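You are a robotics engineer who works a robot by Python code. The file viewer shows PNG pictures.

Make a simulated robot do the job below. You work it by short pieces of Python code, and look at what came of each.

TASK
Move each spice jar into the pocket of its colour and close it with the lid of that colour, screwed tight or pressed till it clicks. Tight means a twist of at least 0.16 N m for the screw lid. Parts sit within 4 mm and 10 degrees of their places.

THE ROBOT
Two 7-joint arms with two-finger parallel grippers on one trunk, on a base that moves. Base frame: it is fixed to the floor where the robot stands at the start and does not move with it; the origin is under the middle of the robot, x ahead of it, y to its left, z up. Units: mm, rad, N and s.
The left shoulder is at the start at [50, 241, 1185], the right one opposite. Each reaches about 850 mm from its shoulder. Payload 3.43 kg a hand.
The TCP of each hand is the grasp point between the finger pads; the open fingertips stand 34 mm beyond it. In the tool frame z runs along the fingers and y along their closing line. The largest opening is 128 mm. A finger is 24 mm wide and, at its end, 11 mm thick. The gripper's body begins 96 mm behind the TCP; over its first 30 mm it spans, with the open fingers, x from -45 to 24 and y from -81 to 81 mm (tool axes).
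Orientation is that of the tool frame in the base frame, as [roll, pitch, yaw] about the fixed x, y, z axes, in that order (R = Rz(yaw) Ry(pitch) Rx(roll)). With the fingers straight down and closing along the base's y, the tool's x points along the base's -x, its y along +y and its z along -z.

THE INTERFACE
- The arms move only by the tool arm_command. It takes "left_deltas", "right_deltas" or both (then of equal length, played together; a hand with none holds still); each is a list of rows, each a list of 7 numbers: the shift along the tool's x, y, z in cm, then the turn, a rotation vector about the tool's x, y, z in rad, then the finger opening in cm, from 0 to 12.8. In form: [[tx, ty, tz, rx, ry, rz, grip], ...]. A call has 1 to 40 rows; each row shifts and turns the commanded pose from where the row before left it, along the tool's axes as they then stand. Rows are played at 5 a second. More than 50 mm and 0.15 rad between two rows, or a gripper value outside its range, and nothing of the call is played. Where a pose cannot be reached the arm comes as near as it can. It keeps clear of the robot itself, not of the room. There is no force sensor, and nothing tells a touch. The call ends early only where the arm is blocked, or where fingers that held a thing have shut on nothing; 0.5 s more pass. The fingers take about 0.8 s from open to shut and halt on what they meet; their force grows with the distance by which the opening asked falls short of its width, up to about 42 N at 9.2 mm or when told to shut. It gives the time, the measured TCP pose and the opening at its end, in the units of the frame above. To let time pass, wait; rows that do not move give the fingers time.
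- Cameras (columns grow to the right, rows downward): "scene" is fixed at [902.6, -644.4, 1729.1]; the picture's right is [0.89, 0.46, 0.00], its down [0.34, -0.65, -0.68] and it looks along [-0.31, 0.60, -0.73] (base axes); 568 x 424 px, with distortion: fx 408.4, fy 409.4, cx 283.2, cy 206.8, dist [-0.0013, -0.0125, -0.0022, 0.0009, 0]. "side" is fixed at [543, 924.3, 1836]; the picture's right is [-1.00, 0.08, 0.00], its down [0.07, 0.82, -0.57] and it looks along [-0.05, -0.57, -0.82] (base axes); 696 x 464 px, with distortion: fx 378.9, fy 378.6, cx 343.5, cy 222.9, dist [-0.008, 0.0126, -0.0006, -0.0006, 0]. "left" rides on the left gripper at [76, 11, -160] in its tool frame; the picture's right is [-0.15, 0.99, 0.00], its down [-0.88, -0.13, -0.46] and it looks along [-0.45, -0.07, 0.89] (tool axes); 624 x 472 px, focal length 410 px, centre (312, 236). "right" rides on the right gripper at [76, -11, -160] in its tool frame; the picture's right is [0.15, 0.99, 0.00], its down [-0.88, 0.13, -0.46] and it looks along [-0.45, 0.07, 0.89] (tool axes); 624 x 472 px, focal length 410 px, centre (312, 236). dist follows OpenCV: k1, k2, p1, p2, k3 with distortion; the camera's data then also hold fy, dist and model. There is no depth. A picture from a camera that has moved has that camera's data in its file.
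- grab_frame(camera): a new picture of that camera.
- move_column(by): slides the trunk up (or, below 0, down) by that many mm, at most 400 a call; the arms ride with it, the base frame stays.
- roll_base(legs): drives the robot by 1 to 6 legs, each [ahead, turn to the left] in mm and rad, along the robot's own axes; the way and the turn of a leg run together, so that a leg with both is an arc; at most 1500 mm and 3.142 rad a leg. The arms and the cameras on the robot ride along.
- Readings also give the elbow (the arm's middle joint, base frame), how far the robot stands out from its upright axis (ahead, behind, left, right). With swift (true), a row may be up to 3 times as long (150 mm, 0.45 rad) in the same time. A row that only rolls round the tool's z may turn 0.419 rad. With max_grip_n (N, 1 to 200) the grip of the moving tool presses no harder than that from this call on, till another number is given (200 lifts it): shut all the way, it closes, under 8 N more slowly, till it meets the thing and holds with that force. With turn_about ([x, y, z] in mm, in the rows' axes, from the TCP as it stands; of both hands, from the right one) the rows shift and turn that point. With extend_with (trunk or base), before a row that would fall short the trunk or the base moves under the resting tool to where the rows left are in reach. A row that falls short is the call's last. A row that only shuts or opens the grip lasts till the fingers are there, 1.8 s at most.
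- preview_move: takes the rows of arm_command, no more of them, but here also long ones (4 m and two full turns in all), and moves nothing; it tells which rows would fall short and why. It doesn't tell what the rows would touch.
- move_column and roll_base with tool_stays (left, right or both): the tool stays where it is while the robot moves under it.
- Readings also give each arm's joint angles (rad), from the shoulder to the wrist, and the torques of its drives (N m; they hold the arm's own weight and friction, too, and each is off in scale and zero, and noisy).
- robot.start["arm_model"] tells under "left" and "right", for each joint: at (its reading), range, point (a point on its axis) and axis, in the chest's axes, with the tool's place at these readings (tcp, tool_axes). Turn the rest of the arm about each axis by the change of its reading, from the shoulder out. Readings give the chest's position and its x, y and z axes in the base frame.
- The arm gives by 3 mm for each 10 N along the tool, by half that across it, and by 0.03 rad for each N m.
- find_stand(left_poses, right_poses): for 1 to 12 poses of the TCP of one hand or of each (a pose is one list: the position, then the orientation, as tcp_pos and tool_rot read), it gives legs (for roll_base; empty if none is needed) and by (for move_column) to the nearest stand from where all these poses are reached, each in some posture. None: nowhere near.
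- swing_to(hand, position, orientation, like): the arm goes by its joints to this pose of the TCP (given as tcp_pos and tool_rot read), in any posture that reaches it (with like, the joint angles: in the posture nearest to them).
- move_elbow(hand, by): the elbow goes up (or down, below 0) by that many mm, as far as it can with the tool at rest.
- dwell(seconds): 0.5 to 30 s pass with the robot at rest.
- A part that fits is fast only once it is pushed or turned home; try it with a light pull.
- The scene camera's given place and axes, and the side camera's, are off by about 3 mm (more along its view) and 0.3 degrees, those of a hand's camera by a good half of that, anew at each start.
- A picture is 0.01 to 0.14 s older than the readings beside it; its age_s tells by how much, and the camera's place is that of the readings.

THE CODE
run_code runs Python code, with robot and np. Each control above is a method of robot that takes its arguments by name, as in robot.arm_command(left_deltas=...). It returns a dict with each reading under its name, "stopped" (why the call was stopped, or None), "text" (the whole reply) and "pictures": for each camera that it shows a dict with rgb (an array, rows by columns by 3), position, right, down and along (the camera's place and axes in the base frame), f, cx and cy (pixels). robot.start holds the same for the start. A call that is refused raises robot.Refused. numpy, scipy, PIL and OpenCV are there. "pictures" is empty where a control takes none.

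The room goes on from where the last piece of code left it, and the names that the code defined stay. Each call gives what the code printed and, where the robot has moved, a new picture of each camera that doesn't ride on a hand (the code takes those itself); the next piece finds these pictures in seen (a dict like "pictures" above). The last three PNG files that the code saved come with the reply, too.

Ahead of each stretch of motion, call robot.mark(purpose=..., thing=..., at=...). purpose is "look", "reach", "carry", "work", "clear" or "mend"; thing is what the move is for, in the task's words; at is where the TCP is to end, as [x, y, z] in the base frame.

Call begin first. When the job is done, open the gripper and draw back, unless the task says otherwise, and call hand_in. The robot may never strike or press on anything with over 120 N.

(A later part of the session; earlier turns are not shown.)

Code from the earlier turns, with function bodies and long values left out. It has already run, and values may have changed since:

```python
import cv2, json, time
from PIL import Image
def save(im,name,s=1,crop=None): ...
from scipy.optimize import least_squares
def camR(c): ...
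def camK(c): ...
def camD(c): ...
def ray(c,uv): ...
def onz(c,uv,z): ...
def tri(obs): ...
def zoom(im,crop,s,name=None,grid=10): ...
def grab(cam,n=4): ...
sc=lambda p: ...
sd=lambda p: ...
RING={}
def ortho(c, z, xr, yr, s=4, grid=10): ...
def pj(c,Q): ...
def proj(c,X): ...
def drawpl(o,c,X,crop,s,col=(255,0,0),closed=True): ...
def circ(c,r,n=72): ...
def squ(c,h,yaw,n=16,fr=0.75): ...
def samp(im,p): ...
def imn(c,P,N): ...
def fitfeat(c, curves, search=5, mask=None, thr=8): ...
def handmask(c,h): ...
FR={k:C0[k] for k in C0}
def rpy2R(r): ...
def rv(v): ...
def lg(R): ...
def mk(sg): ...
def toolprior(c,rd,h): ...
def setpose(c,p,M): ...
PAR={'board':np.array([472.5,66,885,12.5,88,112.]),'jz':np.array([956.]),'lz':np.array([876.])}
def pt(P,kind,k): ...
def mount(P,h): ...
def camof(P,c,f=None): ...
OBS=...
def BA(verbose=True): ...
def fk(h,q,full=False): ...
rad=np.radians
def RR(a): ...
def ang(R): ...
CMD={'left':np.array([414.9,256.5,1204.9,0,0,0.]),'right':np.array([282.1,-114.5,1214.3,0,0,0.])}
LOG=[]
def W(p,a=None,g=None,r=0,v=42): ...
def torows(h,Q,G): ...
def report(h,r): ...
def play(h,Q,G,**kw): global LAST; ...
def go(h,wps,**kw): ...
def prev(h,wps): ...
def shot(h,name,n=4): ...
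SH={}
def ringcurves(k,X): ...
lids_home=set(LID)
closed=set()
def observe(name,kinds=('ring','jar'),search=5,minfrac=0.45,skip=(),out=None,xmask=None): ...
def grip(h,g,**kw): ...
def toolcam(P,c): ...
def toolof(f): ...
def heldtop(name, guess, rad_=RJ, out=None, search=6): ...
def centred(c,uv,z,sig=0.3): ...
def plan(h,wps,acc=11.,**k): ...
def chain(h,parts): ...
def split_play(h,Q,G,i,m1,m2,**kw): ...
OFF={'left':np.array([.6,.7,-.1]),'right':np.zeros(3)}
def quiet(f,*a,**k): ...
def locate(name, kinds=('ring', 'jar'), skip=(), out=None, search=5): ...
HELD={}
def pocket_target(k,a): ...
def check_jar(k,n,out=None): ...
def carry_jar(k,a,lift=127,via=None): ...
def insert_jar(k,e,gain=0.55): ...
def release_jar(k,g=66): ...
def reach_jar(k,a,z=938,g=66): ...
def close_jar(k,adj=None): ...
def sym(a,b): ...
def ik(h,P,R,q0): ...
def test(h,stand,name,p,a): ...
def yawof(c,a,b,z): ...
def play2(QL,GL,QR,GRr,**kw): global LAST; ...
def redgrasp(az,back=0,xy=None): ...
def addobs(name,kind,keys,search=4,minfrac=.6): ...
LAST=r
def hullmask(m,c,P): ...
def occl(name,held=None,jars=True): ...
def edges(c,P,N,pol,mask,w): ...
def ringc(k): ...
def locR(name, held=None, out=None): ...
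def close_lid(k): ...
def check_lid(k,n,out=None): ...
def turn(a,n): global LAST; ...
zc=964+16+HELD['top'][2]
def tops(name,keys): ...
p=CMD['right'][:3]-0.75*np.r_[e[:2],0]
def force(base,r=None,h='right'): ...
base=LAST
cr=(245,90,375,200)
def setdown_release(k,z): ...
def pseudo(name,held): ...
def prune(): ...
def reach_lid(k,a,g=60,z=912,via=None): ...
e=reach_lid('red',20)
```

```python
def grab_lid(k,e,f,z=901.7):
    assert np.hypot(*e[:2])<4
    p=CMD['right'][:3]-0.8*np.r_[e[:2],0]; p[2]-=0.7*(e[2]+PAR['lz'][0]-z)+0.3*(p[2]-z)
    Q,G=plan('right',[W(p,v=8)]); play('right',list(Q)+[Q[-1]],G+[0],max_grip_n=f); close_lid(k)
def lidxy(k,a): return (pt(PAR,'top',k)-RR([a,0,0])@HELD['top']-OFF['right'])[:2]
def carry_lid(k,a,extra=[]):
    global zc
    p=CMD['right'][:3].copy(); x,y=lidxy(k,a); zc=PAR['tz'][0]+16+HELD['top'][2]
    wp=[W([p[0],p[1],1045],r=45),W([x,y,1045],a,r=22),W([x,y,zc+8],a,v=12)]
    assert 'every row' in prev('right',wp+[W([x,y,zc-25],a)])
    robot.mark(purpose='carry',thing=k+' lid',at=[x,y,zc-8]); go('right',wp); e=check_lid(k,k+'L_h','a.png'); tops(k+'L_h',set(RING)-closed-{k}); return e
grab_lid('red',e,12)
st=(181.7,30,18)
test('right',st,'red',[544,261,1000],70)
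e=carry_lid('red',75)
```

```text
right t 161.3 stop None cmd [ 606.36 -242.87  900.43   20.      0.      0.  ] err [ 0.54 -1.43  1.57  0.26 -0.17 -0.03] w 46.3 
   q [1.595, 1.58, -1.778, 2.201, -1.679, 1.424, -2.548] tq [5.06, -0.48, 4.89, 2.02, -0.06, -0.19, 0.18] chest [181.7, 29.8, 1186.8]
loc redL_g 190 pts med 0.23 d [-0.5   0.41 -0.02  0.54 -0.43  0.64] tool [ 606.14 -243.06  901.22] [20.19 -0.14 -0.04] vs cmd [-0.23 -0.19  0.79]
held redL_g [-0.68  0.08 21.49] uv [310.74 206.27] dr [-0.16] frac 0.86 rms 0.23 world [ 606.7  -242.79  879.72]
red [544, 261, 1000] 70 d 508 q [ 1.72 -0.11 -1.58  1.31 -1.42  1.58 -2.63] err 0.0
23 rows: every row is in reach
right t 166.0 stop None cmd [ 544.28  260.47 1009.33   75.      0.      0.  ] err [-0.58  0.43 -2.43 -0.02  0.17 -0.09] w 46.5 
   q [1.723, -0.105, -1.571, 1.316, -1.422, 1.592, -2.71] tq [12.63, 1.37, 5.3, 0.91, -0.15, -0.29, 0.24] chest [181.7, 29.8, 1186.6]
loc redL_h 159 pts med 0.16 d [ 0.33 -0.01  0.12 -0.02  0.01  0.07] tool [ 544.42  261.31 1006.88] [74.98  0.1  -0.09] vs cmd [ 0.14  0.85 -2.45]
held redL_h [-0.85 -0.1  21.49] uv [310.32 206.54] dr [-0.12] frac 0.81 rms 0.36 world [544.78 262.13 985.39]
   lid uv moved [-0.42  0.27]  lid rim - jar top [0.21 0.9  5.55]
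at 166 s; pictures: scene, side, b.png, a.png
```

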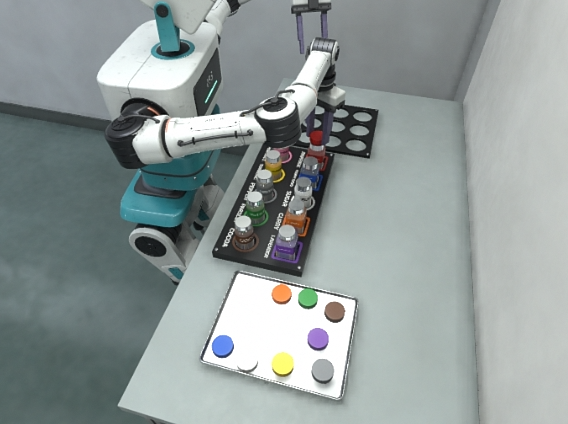

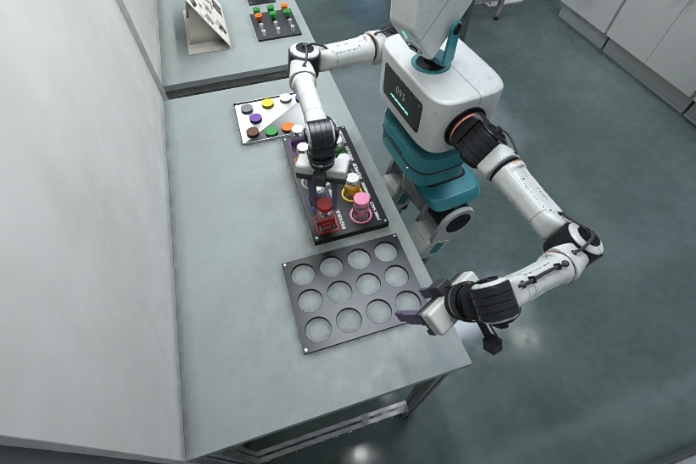

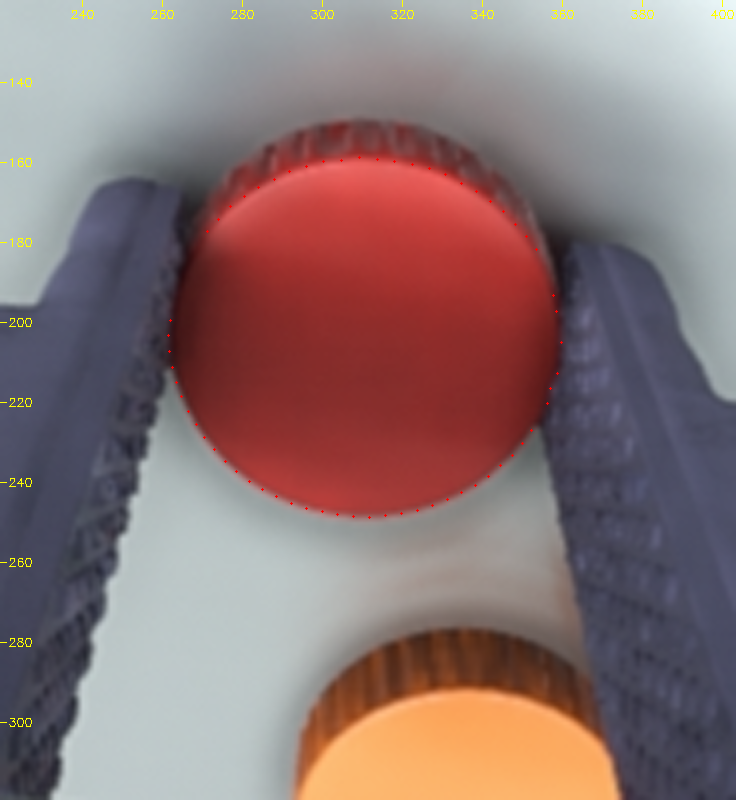

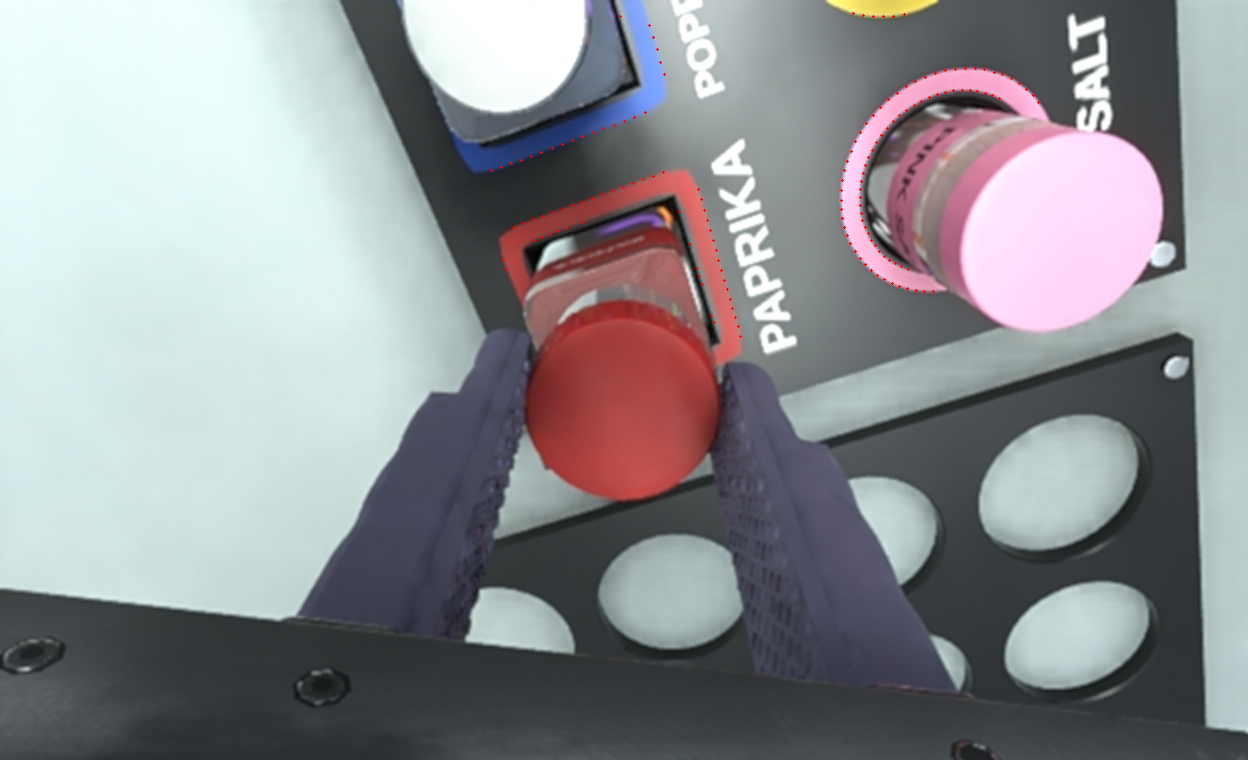

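```python
base=LAST; p=CMD['right'][:3]-0.7*np.r_[e[:2],0]
go('right',[W([p[0],p[1],zc+5],v=5),W([p[0],p[1],zc-10],v=4)]); force(base); e=check_lid('red','redL_1','a.png')
print(LAST['text'])
print(robot.preview_move(right_deltas=[[0,0,0.02,0,0,0.4,0]]*14)['text'])
```

```text
right t 167.2 stop None cmd [544.14 259.84 991.33  75.     0.     0.  ] err [ 0.56 -0.64 -1.33 -0.02  0.29 -0.09] w 46.6 
   q [1.696, -0.098, -1.592, 1.335, -1.443, 1.566, -2.702] tq [11.71, 0.32, 4.51, 0.57, -0.14, -0.12, 0.14] chest [181.5, 29.7, 1186.6]
   force on thing (chest axes) [-0.11 -0.44 -2.28]
loc redL_1 160 pts med 0.16 d [-0.12  0.41  0.66 -0.1   0.    0.66] tool [544.24 259.5  990.95] [74.94  0.22 -0.07] vs cmd [ 0.11 -0.34 -0.39]
held redL_1 [-0.76 -0.12 21.49] uv [310.31 206.36] dr [0.25] frac 0.72 rms 0.36 world [544.6  260.27 969.46]
   lid uv moved [-0.43  0.09]  lid rim - jar top [  0.04  -0.84 -10.39]
time: 167.2
left_tcp_pos: [359.5, 619.7, 1075.4]
left_tool_rot: [3.141, 0.49, 2.234]
left_gripper_width: 67.7
left_joint angles: [2.224, 1.681, -1.841, 1.552, 1.984, -1.806, -1.208]
left_joint torques: [5.41, -8.87, 6.14, -0.11, 0.52, 0.22, -0.02]
left_elbow: [51.2, 568.0, 1174.7]
right_tcp_pos: [544.7, 259.2, 990.0]
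right_tool_rot: [-3.14, 0.005, -1.833]
right_gripper_width: 46.6
right_joint angles: [1.696, -0.098, -1.592, 1.335, -1.443, 1.566, -2.702]
right_joint torques: [11.71, 0.32, 4.51, 0.57, -0.14, -0.12, 0.14]
right_elbow: [578.7, -37.9, 1224.3]
right joints allow a turn about the tool's z of: [5.934, -0.175]
trunk travel left (down, up): [-358.0, 43.0]
robot x, y, heading: [182.0, 33.0, 0.314]
stands out: [484.0, 280.0, 670.0, 296.0]
chest position: [181.5, 29.7, 1186.6]
chest axes: [[0.9498, 0.3129, 0.0003], [-0.3129, 0.9498, 0.0], [-0.0002, -0.0001, 1.0]]
every row is in reach
at 167 s; pictures: scene, side, a.png
```

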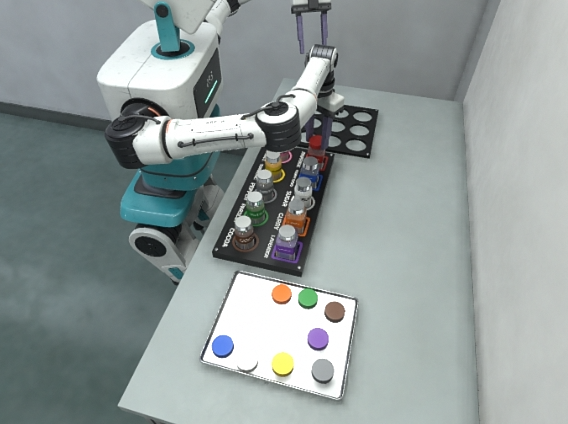

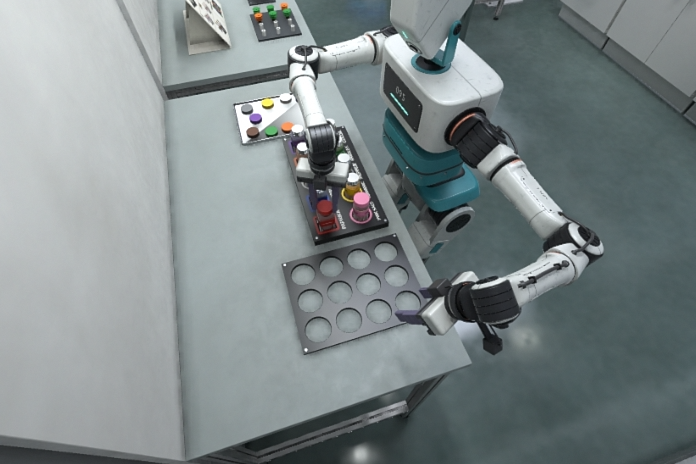

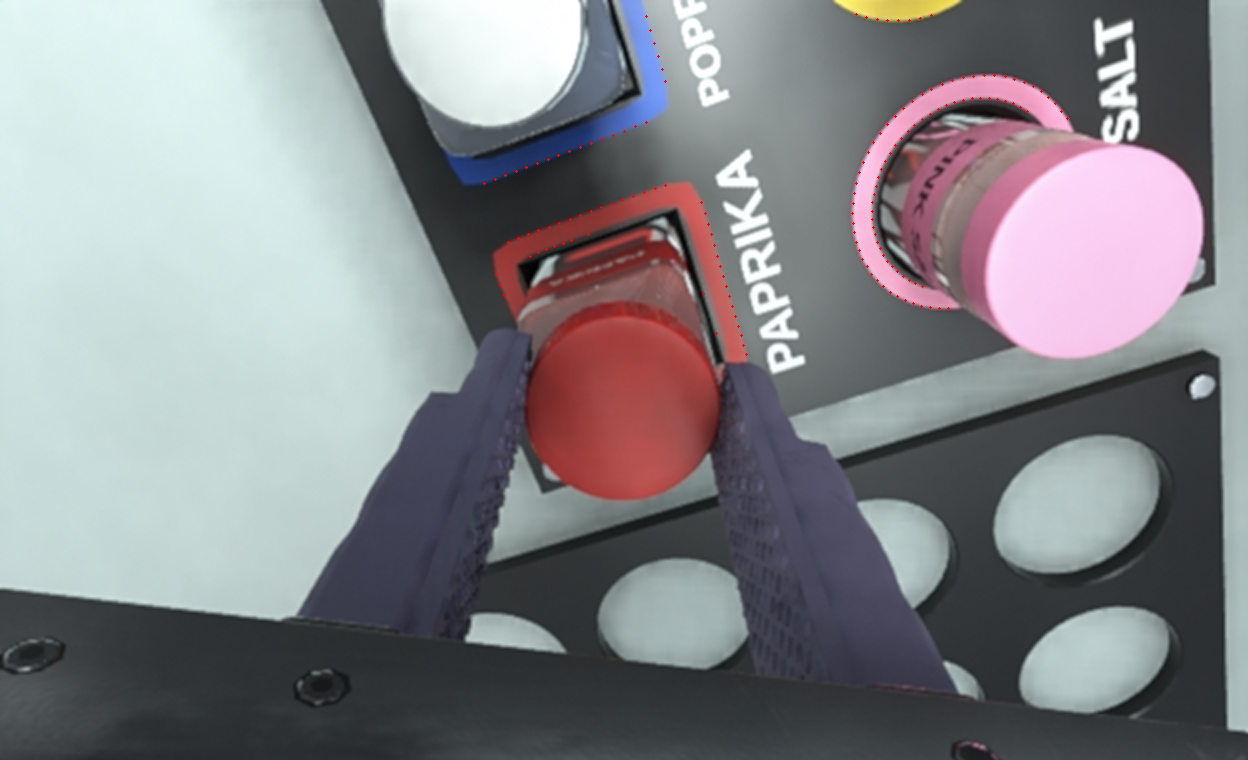

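```python
def twist(deg,dz=0,dxy=(0,0),step=20.,**kw):
    q=CMD['right'].copy(); Q=[]
    if dz or any(dxy): q=q+[dxy[0],dxy[1],-dz,-6,0,0]; Q.append(q.copy()); deg-=6
    n=int(np.ceil(abs(deg)/step))
    for i in range(n): q=q+[0,0,0,-deg/n,0,0]; Q.append(q.copy())
    global torows
    play('right',Q,[0]*len(Q),**kw); return LAST['right_joint torques'][6]-0.19
_torows=torows
def torows(h,Q,G): return [[0.0 if abs(x)<1e-9 else x for x in r] for r in _torows(h,Q,G)]
robot.mark(purpose='work',thing='red lid',at=[*PAR['topred'],zc-13])
p=CMD['right'][:3]+[0,.8,-2.3]; go('right',[W(p,v=4)]); force(base)
a0=CMD['right'][3]
for deg,dz in [(90,0),(90,1.0),(40,0),(30,0.7),(30,0),(25,0),(22,0)]:
    t=twist(deg,dz); force(base); n='redL_t%d'%round(a0-CMD['right'][3]); e=check_lid('red',n,'a.png'); print('>>> turned',a0-CMD['right'][3],'torque',round(t,2))
    if t>0.25: break
```

```text
right t 167.8 stop None cmd [544.14 260.64 989.03  75.     0.     0.  ] err [-0.24 -0.04  1.07 -0.02  0.29 -0.21] w 46.6 
   q [1.695, -0.103, -1.593, 1.328, -1.445, 1.564, -2.704] tq [11.43, 0.16, 4.0, 1.18, 0.19, -0.1, 0.2] chest [181.6, 29.8, 1186.7]
   force on thing (chest axes) [-1.3  -0.46 -3.61]
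right t 169.1 stop None cmd [544.14 260.64 989.03 -15.     0.     0.  ] err [-0.14  1.16  1.37  0.01  0.23 -0.09] w 46.3 
   q [1.745, -0.112, -1.66, 1.319, -1.377, 1.515, -1.143] tq [12.12, 0.86, 4.29, 0.68, 0.05, -0.17, 0.25] chest [180.6, 30.8, 1189.4]
   force on thing (chest axes) [-0.5  -0.42 -2.27]
loc redL_t90 196 pts med 0.18 d [-0.46  0.28 -0.36  0.02  0.07 -0.33] tool [543.91 261.38 989.33] [-15.     0.22  -0.11] vs cmd [-0.22  0.74  0.3 ]
held redL_t90 [-0.95 -0.06 21.49] uv [310.37 206.74] dr [-0.18] frac 0.86 rms 0.28 world [544.88 261.01 967.84]
   lid uv moved [-0.37  0.47]  lid rim - jar top [  0.32   0.03 -12.  ]
>>> turned 90.0 torque 0.06
right t 170.7 stop None cmd [ 544.14  260.64  988.03 -105.      0.      0.  ] err [ 1.66  0.56  0.67 -0.06  0.17 -0.26] w 46.3 
   q [1.822, -0.119, -1.754, 1.316, -1.269, 1.433, 0.403] tq [12.35, 1.13, 4.26, 0.35, 0.03, -0.2, 0.27] chest [180.5, 30.9, 1186.4]
   force on thing (chest axes) [-0.17 -0.39 -1.82]
loc redL_t180 129 pts med 0.1 d [-0.59  0.36  0.77  0.04 -0.04 -1.77] tool [544.97 261.59 988.77] [-105.03    0.1    -0.19] vs cmd [0.84 0.96 0.74]
held redL_t180 [-1.2   0.   21.49] uv [310.44 207.24] dr [-0.28] frac 0.89 rms 0.26 world [544.59 260.42 967.28]
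   lid uv moved [-0.3   0.97]  lid rim - jar top [  0.35  -0.25 -12.56]
>>> turned 180.0 torque 0.08
right t 171.6 stop None cmd [ 544.14  260.64  988.03 -145.      0.      0.  ] err [ 2.06  0.26  0.37 -0.16  0.17 -0.26] w 46.3 
   q [1.861, -0.124, -1.801, 1.319, -1.218, 1.393, 1.089] tq [12.36, 1.41, 4.16, -0.17, 0.0, -0.22, 0.26] chest [180.4, 30.9, 1186.4]
   force on thing (chest axes) [ 0.25 -0.4  -1.55]
loc redL_t220 232 pts med 0.19 d [ 0.1   0.13  1.2   0.06 -0.02 -0.71] tool [545.63 261.16 988.89] [-145.14    0.09   -0.22] vs cmd [1.5  0.52 0.85]
held redL_t220 [-1.27 -0.04 21.49] uv [310.33 207.35] dr [-0.28] frac 0.88 rms 0.25 world [544.5  260.51 967.4 ]
   lid uv moved [-0.41  1.08]  lid rim - jar top [  0.6   -0.35 -12.45]
>>> turned 220.0 torque 0.07
right t 172.7 stop None cmd [ 544.14  260.64  987.33 -175.      0.      0.  ] err [ 1.96  0.36  0.87 -0.36  0.11 -0.03] w 46.3 
   q [1.894, -0.136, -1.843, 1.319, -1.171, 1.361, 1.604] tq [12.54, 1.21, 4.98, -0.84, 0.18, -0.51, 0.24] chest [180.6, 30.8, 1186.4]
   force on thing (chest axes) [0.09 0.81 0.21]
loc redL_t250 363 pts med 0.14 d [-0.03 -0.81  0.7  -0.2  -0.   -1.59] tool [545.32 261.08 988.41] [-175.27    0.09   -0.03] vs cmd [1.18 0.45 1.08]
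held redL_t250 [-0.78  0.1  21.49] uv [310.75 206.46] dr [0.27] frac 0.81 rms 0.24 world [544.51 260.93 966.92]
   lid uv moved [0.01 0.19]  lid rim - jar top [  0.2   -0.18 -12.92]
>>> turned 250.0 torque 0.05
right t 173.5 stop None cmd [ 544.14  260.64  987.33 -205.      0.      0.  ] err [ 1.26 -0.14  0.67 -0.15  0.17  0.03] w 46.3 
   q [1.932, -0.145, -1.89, 1.323, -1.117, 1.321, 2.11] tq [12.06, 1.56, 4.25, -0.54, 0.13, -0.56, 0.25] chest [180.5, 30.8, 1186.4]
   force on thing (chest axes) [ 0.43  0.81 -1.74]
loc redL_t280 311 pts med 0.16 d [0.37 0.65 0.48 0.04 0.04 0.43] tool [545.33 260.82 988.18] [154.77   0.07   0.02] vs cmd [1.19 0.18 0.84]
held redL_t280 [-0.77  0.15 21.49] uv [310.87 206.46] dr [0.24] frac 0.68 rms 0.21 world [544.54 261.01 966.69]
   lid uv moved [0.13 0.19]  lid rim - jar top [  0.25  -0.09 -13.16]
>>> turned 280.0 torque 0.06
right t 174.2 stop None cmd [ 544.14  260.64  987.33 -230.      0.      0.  ] err [ 0.96 -0.34  0.47  0.1   0.06 -0.15] w 46.3 
   q [1.969, -0.157, -1.936, 1.325, -1.066, 1.286, 2.525] tq [11.88, 1.6, 4.26, -1.29, 0.12, -0.7, 0.24] chest [180.3, 30.6, 1186.4]
   force on thing (chest axes) [ 0.97  1.3  -1.41]
loc redL_t305 250 pts med 0.13 d [-0.01 -0.11  0.57 -0.   -0.1  -2.32] tool [545.01 260.5  988.01] [130.19   0.01  -0.11] vs cmd [ 0.87 -0.14  0.67]
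held redL_t305 [-0.97  0.2  21.49] uv [310.9  206.85] dr [-0.18] frac 0.68 rms 0.26 world [544.26 261.14 966.52]
   lid uv moved [0.16 0.58]  lid rim - jar top [  0.17  -0.12 -13.33]
>>> turned 305.0 torque 0.05
right t 174.9 stop None cmd [ 544.14  260.64  987.33 -252.      0.      0.  ] err [ 0.96  0.46 -0.43 -0.25 -0.11 -0.03] w 46.3 
   q [2.004, -0.175, -1.979, 1.325, -1.012, 1.255, 2.894] tq [11.78, 1.98, 3.88, -1.37, 0.13, -0.58, 0.23] chest [180.4, 30.8, 1186.4]
   force on thing (chest axes) [ 1.06  0.78 -1.41]
loc redL_t327 216 pts med 0.08 d [-0.52  0.55  0.66 -0.03 -0.01 -3.51] tool [544.74 260.76 987.77] [108.01  -0.2   -0.07] vs cmd [0.6  0.12 0.44]
held redL_t327 [-0.88 -0.01 21.49] uv [310.49 206.63] dr [-0.2] frac 0.83 rms 0.3 world [544.52 261.54 966.28]
   lid uv moved [-0.24  0.36]  lid rim - jar top [  0.15   0.13 -13.57]
>>> turned 327.0 torque 0.04
at 175 s; pictures: scene, side, a.png
```

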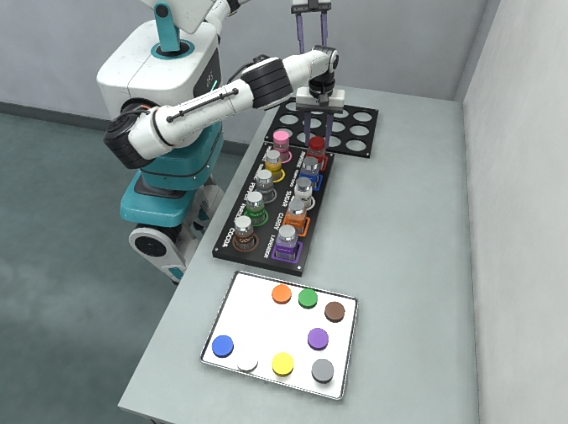

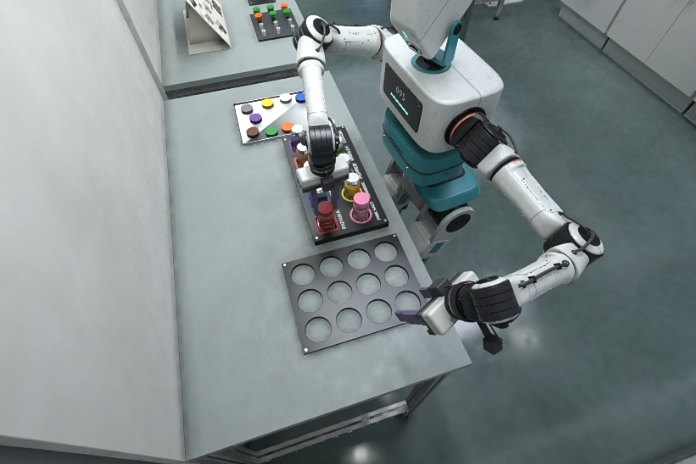

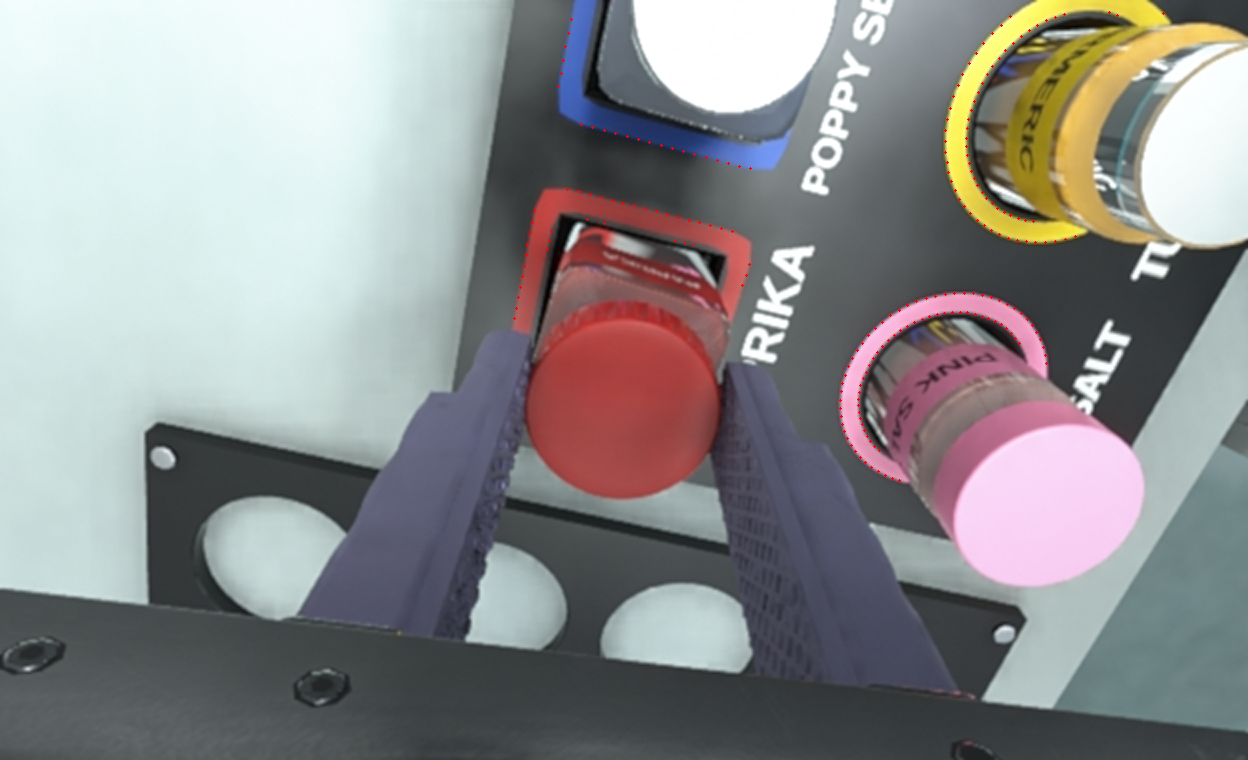

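```python
def regrip(deg,f):
    q=CMD['right'].copy(); Q=[q.copy()];G=[57]; n=int(np.ceil(deg/23))
    for i in range(n): q=q+[0,0,0,deg/n,0,0]; Q.append(q.copy());G.append(57)
    Q.append(q.copy());G.append(0); play('right',Q,G,max_grip_n=f)
regrip(200,12); e=check_lid('red','redL_rg'); a0=CMD['right'][3]
for deg,dz in [(15,0),(15,0),(15,0),(15,0.5),(15,0),(15,0),(15,0),(15,0.5),(15,0),(15,0)]:
    t=twist(deg,dz); n='redL_u%d'%round(a0-CMD['right'][3]); e=quiet(check_lid,'red',n,'a.png'); print('>>> turned',a0-CMD['right'][3],'torque',round(t,2),e)
    if t>0.25: break
```

```text
right t 179.0 stop None cmd [544.14 260.64 987.33 -52.     0.     0.  ] err [ 1.26  0.36 -0.43  0.29 -0.06  0.09] w 46.3 
   q [1.765, -0.106, -1.682, 1.328, -1.353, 1.489, -0.506] tq [12.95, 1.51, 5.39, 0.15, -0.08, -0.23, 0.19] chest [182.1, 30.2, 1186.2]
loc redL_rg 193 pts med 0.14 d [ 0.57 -0.64  0.84  0.09 -0.1  -0.75] tool [545.05 260.48 987.5 ] [-51.66  -0.07   0.07] vs cmd [ 0.91 -0.16  0.16]
held redL_rg [ 0.12 -0.06 21.49] uv [310.7  204.69] dr [-0.14] frac 0.81 rms 0.28 world [544.93 260.57 966.  ]
   lid uv moved [-0.04 -1.58]  lid rim - jar top [  1.15  -1.09 -13.84]
right t 179.7 stop None cmd [544.14 260.64 987.33 -67.     0.     0.  ] err [ 1.06  0.16 -0.53  0.16  0.06  0.15] w 46.3 
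   q [1.775, -0.108, -1.696, 1.328, -1.34, 1.48, -0.244] tq [13.47, 1.07, 5.36, 0.25, -0.06, -0.33, 0.28] chest [182.1, 30.1, 1186.2]
>>> turned 14.999999999999993 torque 0.09 [  0.63  -1.37 -13.71]
right t 180.3 stop None cmd [544.14 260.64 987.33 -82.     0.     0.  ] err [ 0.86  0.16 -0.63  0.49  0.17  0.03] w 46.3 
   q [1.794, -0.112, -1.723, 1.328, -1.314, 1.457, 0.007] tq [13.43, 1.81, 5.39, -0.3, 0.04, -0.22, 0.4] chest [180.8, 31.1, 1187.5]
>>> turned 29.999999999999993 torque 0.21 [  0.49  -1.47 -14.03]
right t 180.9 stop None cmd [544.14 260.64 987.33 -97.     0.     0.  ] err [ 0.76  0.36 -0.73  0.48  0.    0.03] w 46.5 
   q [1.805, -0.113, -1.737, 1.326, -1.297, 1.445, 0.265] tq [13.3, 1.91, 5.0, -0.05, 0.04, -0.29, 0.44] chest [180.8, 31.1, 1187.5]
>>> turned 44.99999999999999 torque 0.25 [  0.16  -1.37 -14.04]
right t 181.6 stop None cmd [ 544.14  260.64  986.83 -112.      0.      0.  ] err [ 0.76 -0.84  0.67  0.47 -0.    0.21] w 46.6 
   q [1.819, -0.115, -1.754, 1.333, -1.281, 1.431, 0.529] tq [12.69, 1.84, 5.19, 0.35, 0.45, -0.27, 0.5] chest [181.0, 31.1, 1187.4]
>>> turned 59.99999999999999 torque 0.31 [ -0.36  -1.99 -14.  ]
at 182 s; pictures: scene, side, a.png
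```

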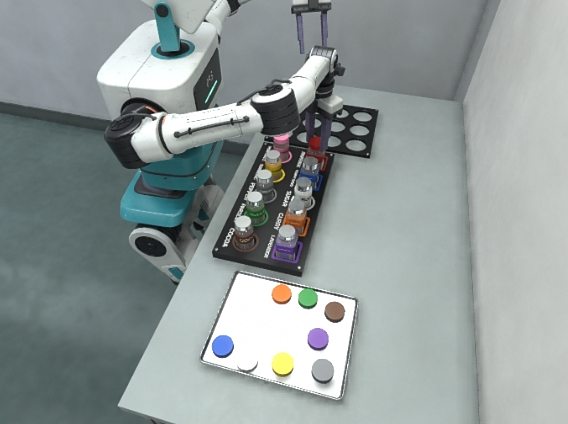

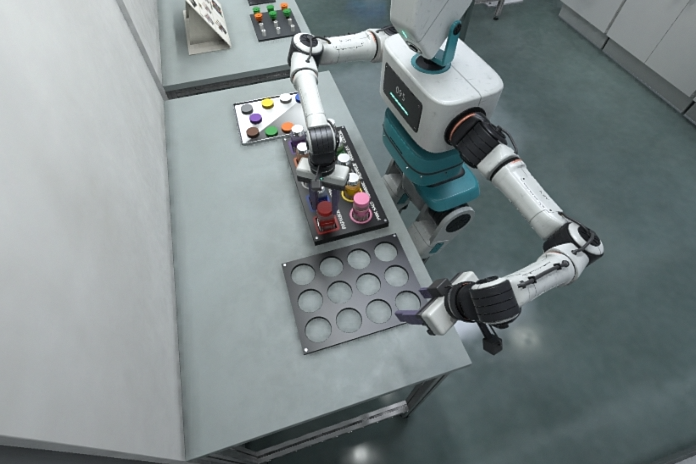

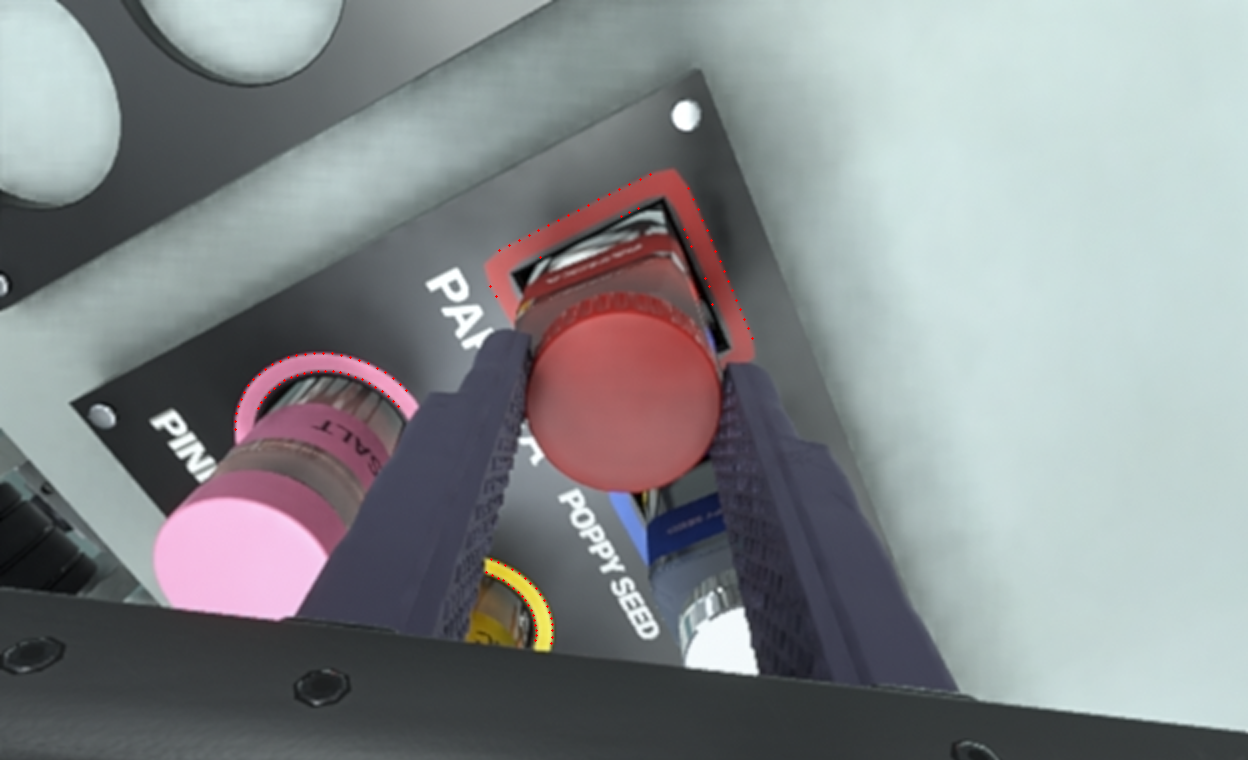

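```python
def knurl(n):
    c=camof(PAR,SH[n],n); t,uv,X=quiet(heldtop,n,HELD['top'],23.35); p,R=toolof(n); a=np.arctan2(R[1,0],R[0,0])+rad(np.arange(-60,60,.1)); zs=np.linspace(1,-17,72)
    P=np.array([np.c_[X[0]+23.7*np.cos(a),X[1]+23.7*np.sin(a),np.full(len(a),X[2]+z)] for z in zs]); uv=proj(c,P.reshape(-1,3)).reshape(len(zs),-1,2).astype(np.float32)
    o=cv2.remap(c['rgb'],uv[...,0],uv[...,1],cv2.INTER_CUBIC).astype(float); m=cv2.GaussianBlur(o,(0,0),40); return np.clip(m+3*(o-m),0,255).astype(np.uint8)
Image.fromarray(np.vstack([knurl(n) for n in['redL_t280','redL_t305','redL_t327','redL_rg','redL_u15','redL_u30','redL_u45','redL_u60']])).save('a.png')
for n in['redL_rg','redL_u15','redL_u30','redL_u45','redL_u60']: heldtop(n,HELD['top'],23.35)
print([r['right_joint torques'][6] for h,c,e,r in LOG[:40]])
```

```text
held redL_rg [ 0.12 -0.06 21.49] uv [310.7  204.69] dr [-0.14] frac 0.81 rms 0.28 world [544.93 260.57 966.  ]
held redL_u15 [ 0.17 -0.19 21.49] uv [310.44 204.57] dr [-0.06] frac 0.78 rms 0.37 world [544.39 260.44 966.13]
held redL_u30 [ 0.08  0.22 21.49] uv [311.28 204.85] dr [-0.26] frac 0.69 rms 0.33 world [544.88 260.47 965.81]
held redL_u45 [-0.02  0.   21.49] uv [310.79 204.98] dr [-0.28] frac 0.82 rms 0.29 world [544.54 260.45 965.8 ]
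held redL_u60 [ 0.72  0.01 21.49] uv [311.02 203.57] dr [-0.31] frac 0.86 rms 0.26 world [544.43 260.5  965.84]
[0.19, 0.19, 0.17, 0.19, 0.2, 0.19, 0.19, 0.17, 0.18, 0.19, 0.2, 0.2, 0.18, 0.18, 0.15, 0.18, 0.19, 0.18, 0.18, 0.18, 0.2, 0.19, 0.18, 0.19, 0.18, 0.19, 0.2, 0.18, 0.19, 0.18, 0.17, 0.18, 0.18, 0.19, 0.19, 0.18, 0.2, 0.19, 0.18, 0.18]
at 182 s; pictures: a.png
```

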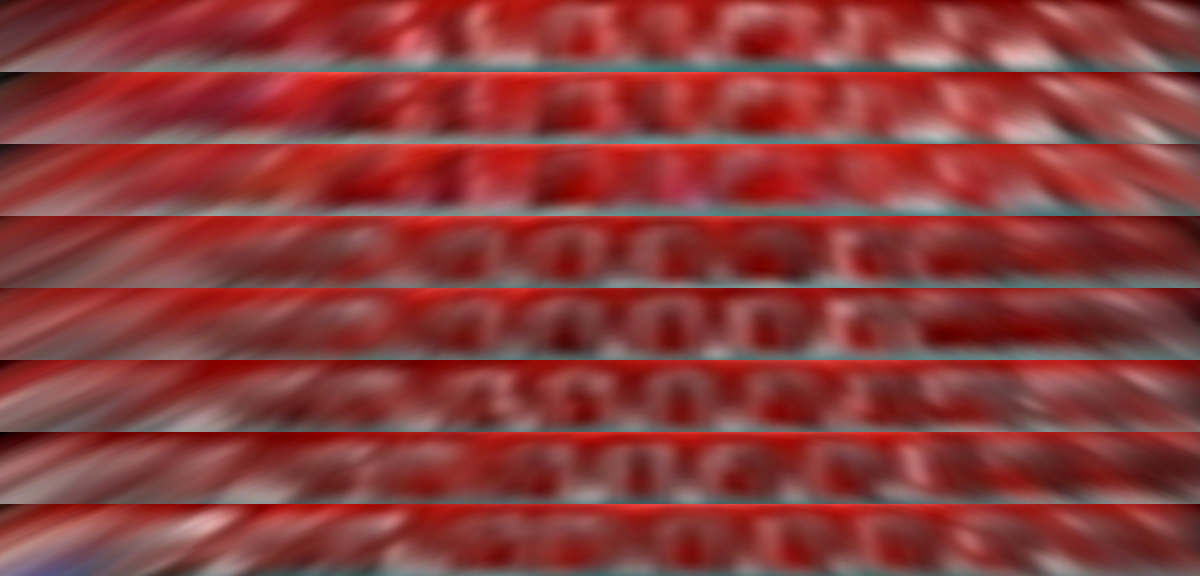

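```python
q=CMD['right'].copy(); play('right',[q,q,q+[0,0,0,-6,0,0],q+[0,0,0,-13,0,0]],[0]*4,max_grip_n=18)
e=check_lid('red','redL_v','b.png')
Image.fromarray(np.vstack([knurl(n) for n in['redL_u60','redL_v']])).save('a.png')
```

```text
right t 182.9 stop None cmd [ 544.14  260.64  986.83 -125.      0.      0.  ] err [ 0.26  0.56  0.97  0.86 -0.    0.09] w 46.0 
   q [1.829, -0.119, -1.766, 1.328, -1.265, 1.422, 0.742] tq [12.76, 2.23, 5.2, -0.58, 0.09, -0.23, 0.59] chest [180.9, 31.1, 1187.5]
loc redL_v 205 pts med 0.18 d [-0.48 -0.81  0.14 -0.02 -0.04 -1.48] tool [544.04 260.53 987.62] [-124.08    0.02    0.15] vs cmd [-0.1  -0.11  0.79]
held redL_v [ 0.19  0.03 21.49] uv [310.91 204.6 ] dr [-0.33] frac 0.82 rms 0.18 world [544.21 260.62 966.13]
   lid uv moved [ 0.17 -1.67]  lid rim - jar top [ -0.59  -1.29 -13.71]
at 183 s; pictures: scene, side, b.png, a.png
```

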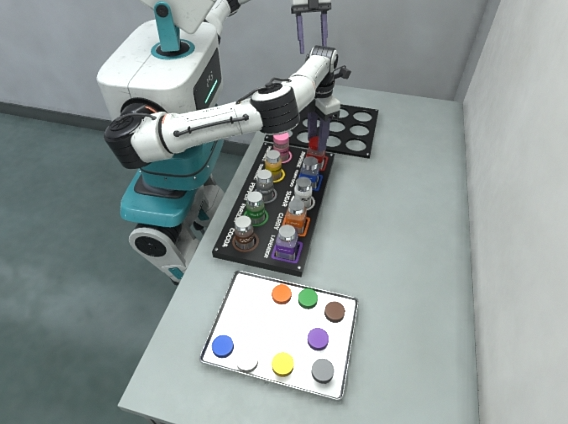

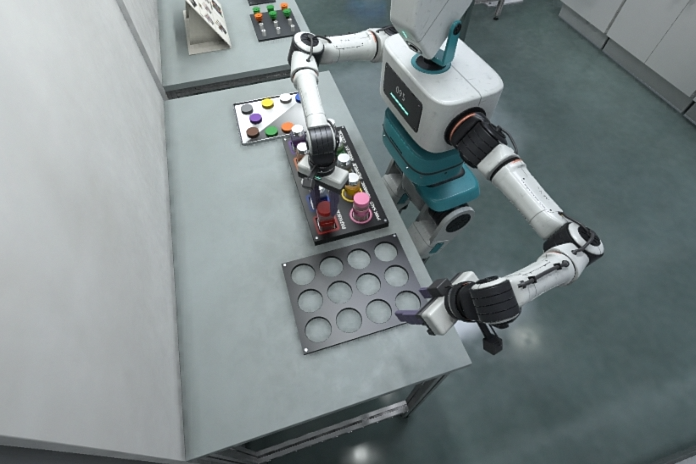

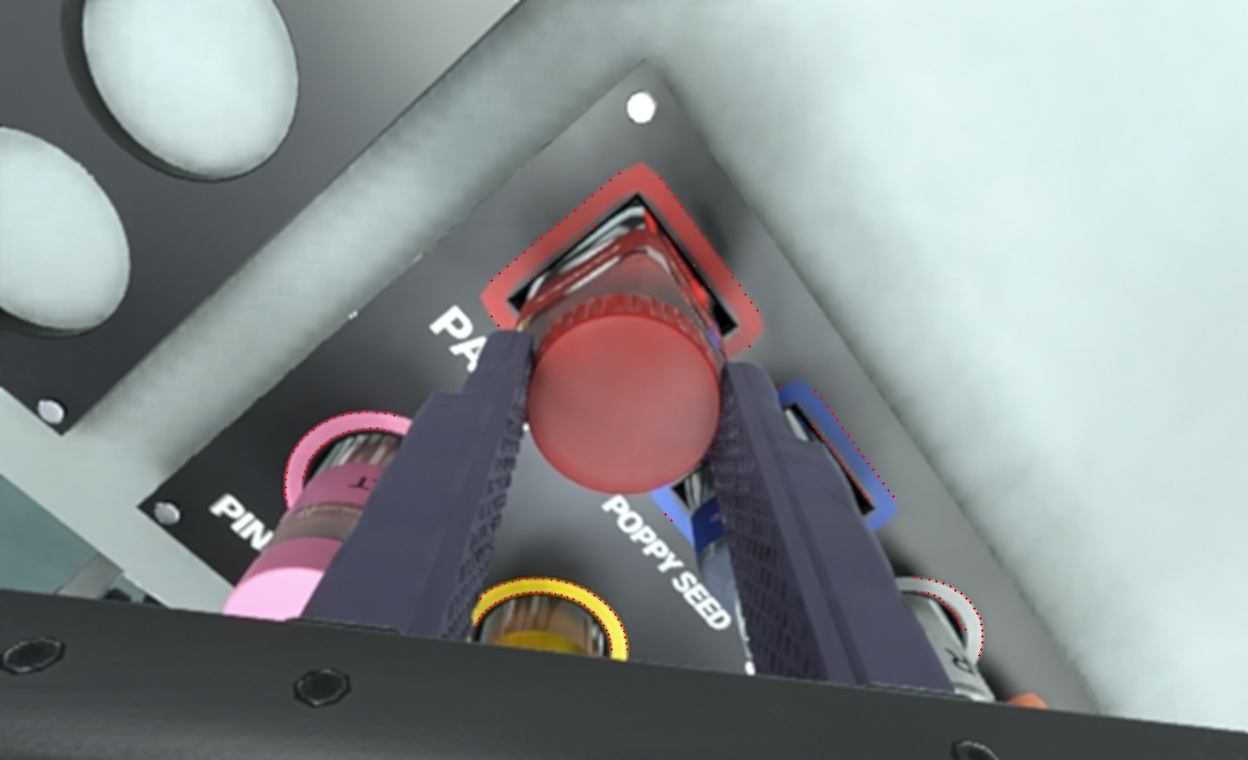

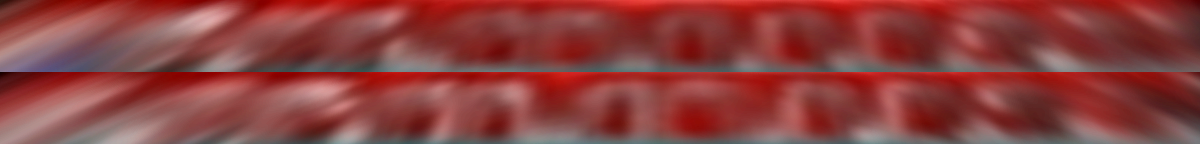

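```python
x,y=PAR['topred']
Image.fromarray(np.hstack([ortho(camof(PAR,SH[n],n),900,(x-55,x+55),(y-55,y+55),8) for n in('redL_u60','redL_u30')])).save('a.png')
```

```text
at 183 s; pictures: a.png
```

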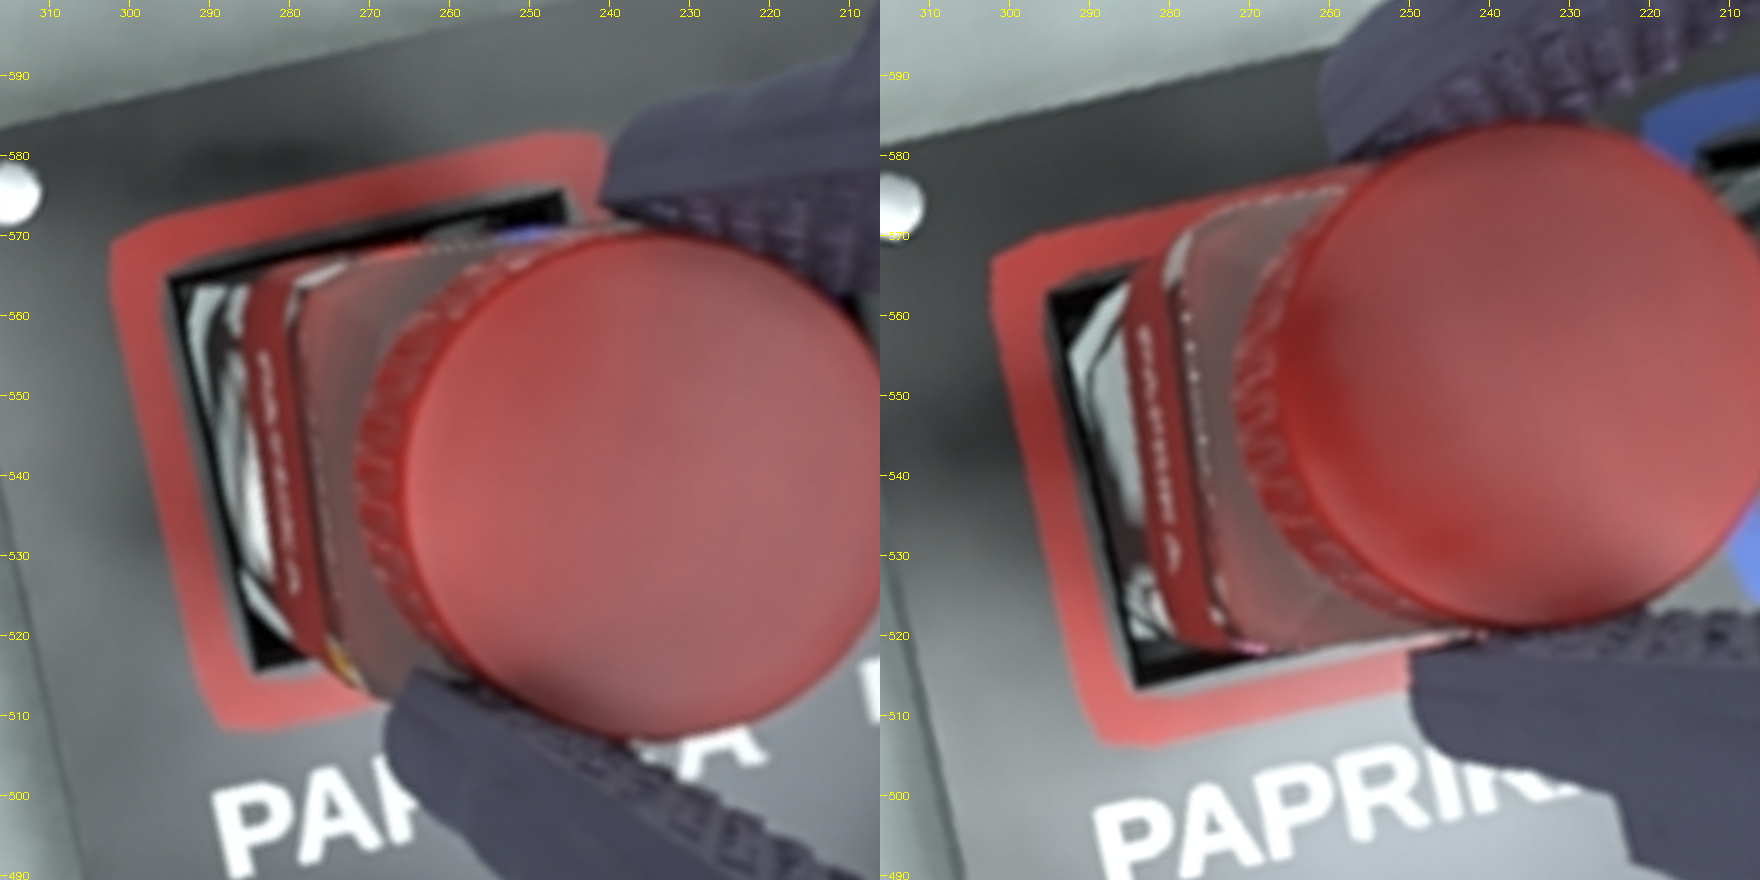

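```python
def release_lid(k,g=58):
    p=CMD['right'][:3]; robot.mark(purpose='clear',thing=k+' lid',at=[p[0],p[1],1035]); grip('right',g); closed.add(k)
def clear(k,a,g,others):
    by=rad(12.52); U=np.array([np.cos(by),np.sin(by)]);V=np.array([-U[1],U[0]])
    yv=np.array([-np.sin(rad(a)),np.cos(rad(a))]);xv=np.array([yv[1],-yv[0]])
    P=np.array([PAR['lid'+k]+s*r*yv+w*xv for s in(1,-1) for r in np.linspace(g/2,g/2+11,5) for w in np.linspace(-12,12,13)])
    u=P@U;v=P@V; rim=min((-305-v).min(),(v+530).min(),(u-482.5).min(),(779-u).min())
    return round(float(rim),1),round(float(min([np.linalg.norm(P-PAR['lid'+o],axis=1).min()-23.7 for o in others if o!=k]+[99])),1)
rem=set(lids_home)
for k in ['blue','yellow','white','grey','purple','orange','brown','green']:
    print(k,[(a,clear(k,a,56,rem)) for a in range(-120,41,10)]); rem.discard(k)
release_lid('red',57)
```

```text
blue [(-120, (-3.7, 0.3)), (-110, (-6.2, -1.8)), (-100, (-7.4, -0.6)), (-90, (-7.5, -0.0)), (-80, (-6.3, -1.3)), (-70, (-7.1, -1.4)), (-60, (-7.6, 1.8)), (-50, (-7.0, 7.1)), (-40, (-5.1, 13.6)), (-30, (-2.0, 19.6)), (-20, (-1.6, 24.6)), (-10, (-2.9, 29.9)), (0, (-2.9, 33.3)), (10, (-1.8, 28.0)), (20, (-2.5, 22.8)), (30, (-3.1, 17.6)), (40, (-2.4, 11.1))]
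yellow [(-120, (-1.6, 24.3)), (-110, (2.5, 18.5)), (-100, (7.6, 14.1)), (-90, (13.5, 11.8)), (-80, (19.9, 12.0)), (-70, (16.6, 13.3)), (-60, (10.5, 12.4)), (-50, (5.0, 11.6)), (-40, (0.4, 13.3)), (-30, (-3.2, 17.3)), (-20, (-5.7, 22.9)), (-10, (-7.0, 29.4)), (0, (-7.1, 31.6)), (10, (-5.9, 34.6)), (20, (-6.6, 39.2)), (30, (-7.2, 41.5)), (40, (-6.5, 36.4))]
white [(-120, (-13.0, 99.0)), (-110, (-8.9, 99.0)), (-100, (-3.8, 96.6)), (-90, (2.0, 95.3)), (-80, (8.5, 95.7)), (-70, (5.2, 95.8)), (-60, (-1.0, 95.3)), (-50, (-6.5, 95.4)), (-40, (-11.1, 96.5)), (-30, (-14.7, 95.3)), (-20, (-17.2, 95.8)), (-10, (-18.4, 98.0)), (0, (-18.5, 99.0)), (10, (-17.3, 99.0)), (20, (-18.1, 99.0)), (30, (-18.6, 99.0)), (40, (-18.0, 99.0))]
grey [(-120, (6.6, 6.9)), (-110, (4.6, 11.0)), (-100, (3.4, 16.7)), (-90, (3.3, 23.3)), (-80, (4.5, 28.9)), (-70, (3.8, 34.0)), (-60, (3.2, 39.3)), (-50, (3.8, 36.3)), (-40, (5.7, 31.1)), (-30, (5.0, 26.0)), (-20, (2.5, 19.5)), (-10, (1.2, 13.3)), (0, (1.1, 8.4)), (10, (2.3, 5.6)), (20, (1.6, 5.6)), (30, (1.0, 7.0)), (40, (1.7, 6.4))]
purple [(-120, (30.6, 35.1)), (-110, (28.1, 39.5)), (-100, (26.8, 43.3)), (-90, (26.7, 45.2)), (-80, (27.9, 40.0)), (-70, (27.2, 34.8)), (-60, (26.6, 28.3)), (-50, (27.3, 22.2)), (-40, (29.2, 17.3)), (-30, (32.2, 14.2)), (-20, (36.3, 13.6)), (-10, (41.4, 15.0)), (0, (47.2, 15.0)), (10, (53.7, 13.5)), (20, (50.4, 14.3)), (30, (44.3, 17.5)), (40, (38.8, 22.5))]
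orange [(-120, (-4.9, 10.4)), (-110, (-0.8, 4.4)), (-100, (4.3, -0.0)), (-90, (10.1, -1.6)), (-80, (16.6, -0.3)), (-70, (13.3, 0.1)), (-60, (7.2, -1.4)), (-50, (1.7, -1.0)), (-40, (-2.9, 2.5)), (-30, (-6.5, 8.0)), (-20, (-9.0, 14.6)), (-10, (-10.3, 20.4)), (0, (-10.4, 25.4)), (10, (-9.2, 30.7)), (20, (-9.9, 32.7)), (30, (-10.5, 27.4)), (40, (-9.8, 22.2))]
brown [(-120, (6.8, 6.4)), (-110, (4.3, 4.8)), (-100, (3.0, 6.0)), (-90, (2.9, 6.6)), (-80, (4.1, 5.1)), (-70, (3.4, 5.2)), (-60, (2.8, 8.1)), (-50, (3.5, 13.0)), (-40, (5.4, 19.3)), (-30, (6.4, 25.7)), (-20, (3.9, 30.8)), (-10, (2.6, 36.0)), (0, (2.6, 38.9)), (10, (3.8, 33.6)), (20, (3.0, 28.4)), (30, (2.5, 22.9)), (40, (3.1, 16.3))]
green [(-120, (-9.7, 99.0)), (-110, (-5.5, 99.0)), (-100, (-0.5, 99.0)), (-90, (5.4, 99.0)), (-80, (11.8, 99.0)), (-70, (8.6, 99.0)), (-60, (2.4, 99.0)), (-50, (-3.1, 99.0)), (-40, (-7.7, 99.0)), (-30, (-11.3, 99.0)), (-20, (-13.8, 99.0)), (-10, (-15.1, 99.0)), (0, (-15.1, 99.0)), (10, (-13.9, 99.0)), (20, (-14.7, 99.0)), (30, (-15.3, 99.0)), (40, (-14.6, 99.0))]
right t 183.9 stop None cmd [ 544.14  260.64  986.83 -125.      0.      0.  ] err [ 0.36  0.46  0.97 -0.05 -0.    0.15] w 57.1 
   q [1.831, -0.119, -1.768, 1.328, -1.264, 1.421, 0.757] tq [13.42, 1.42, 5.07, -0.52, -0.05, -0.26, 0.22] chest [180.8, 31.1, 1187.5]
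at 184 s; pictures: scene, side
```

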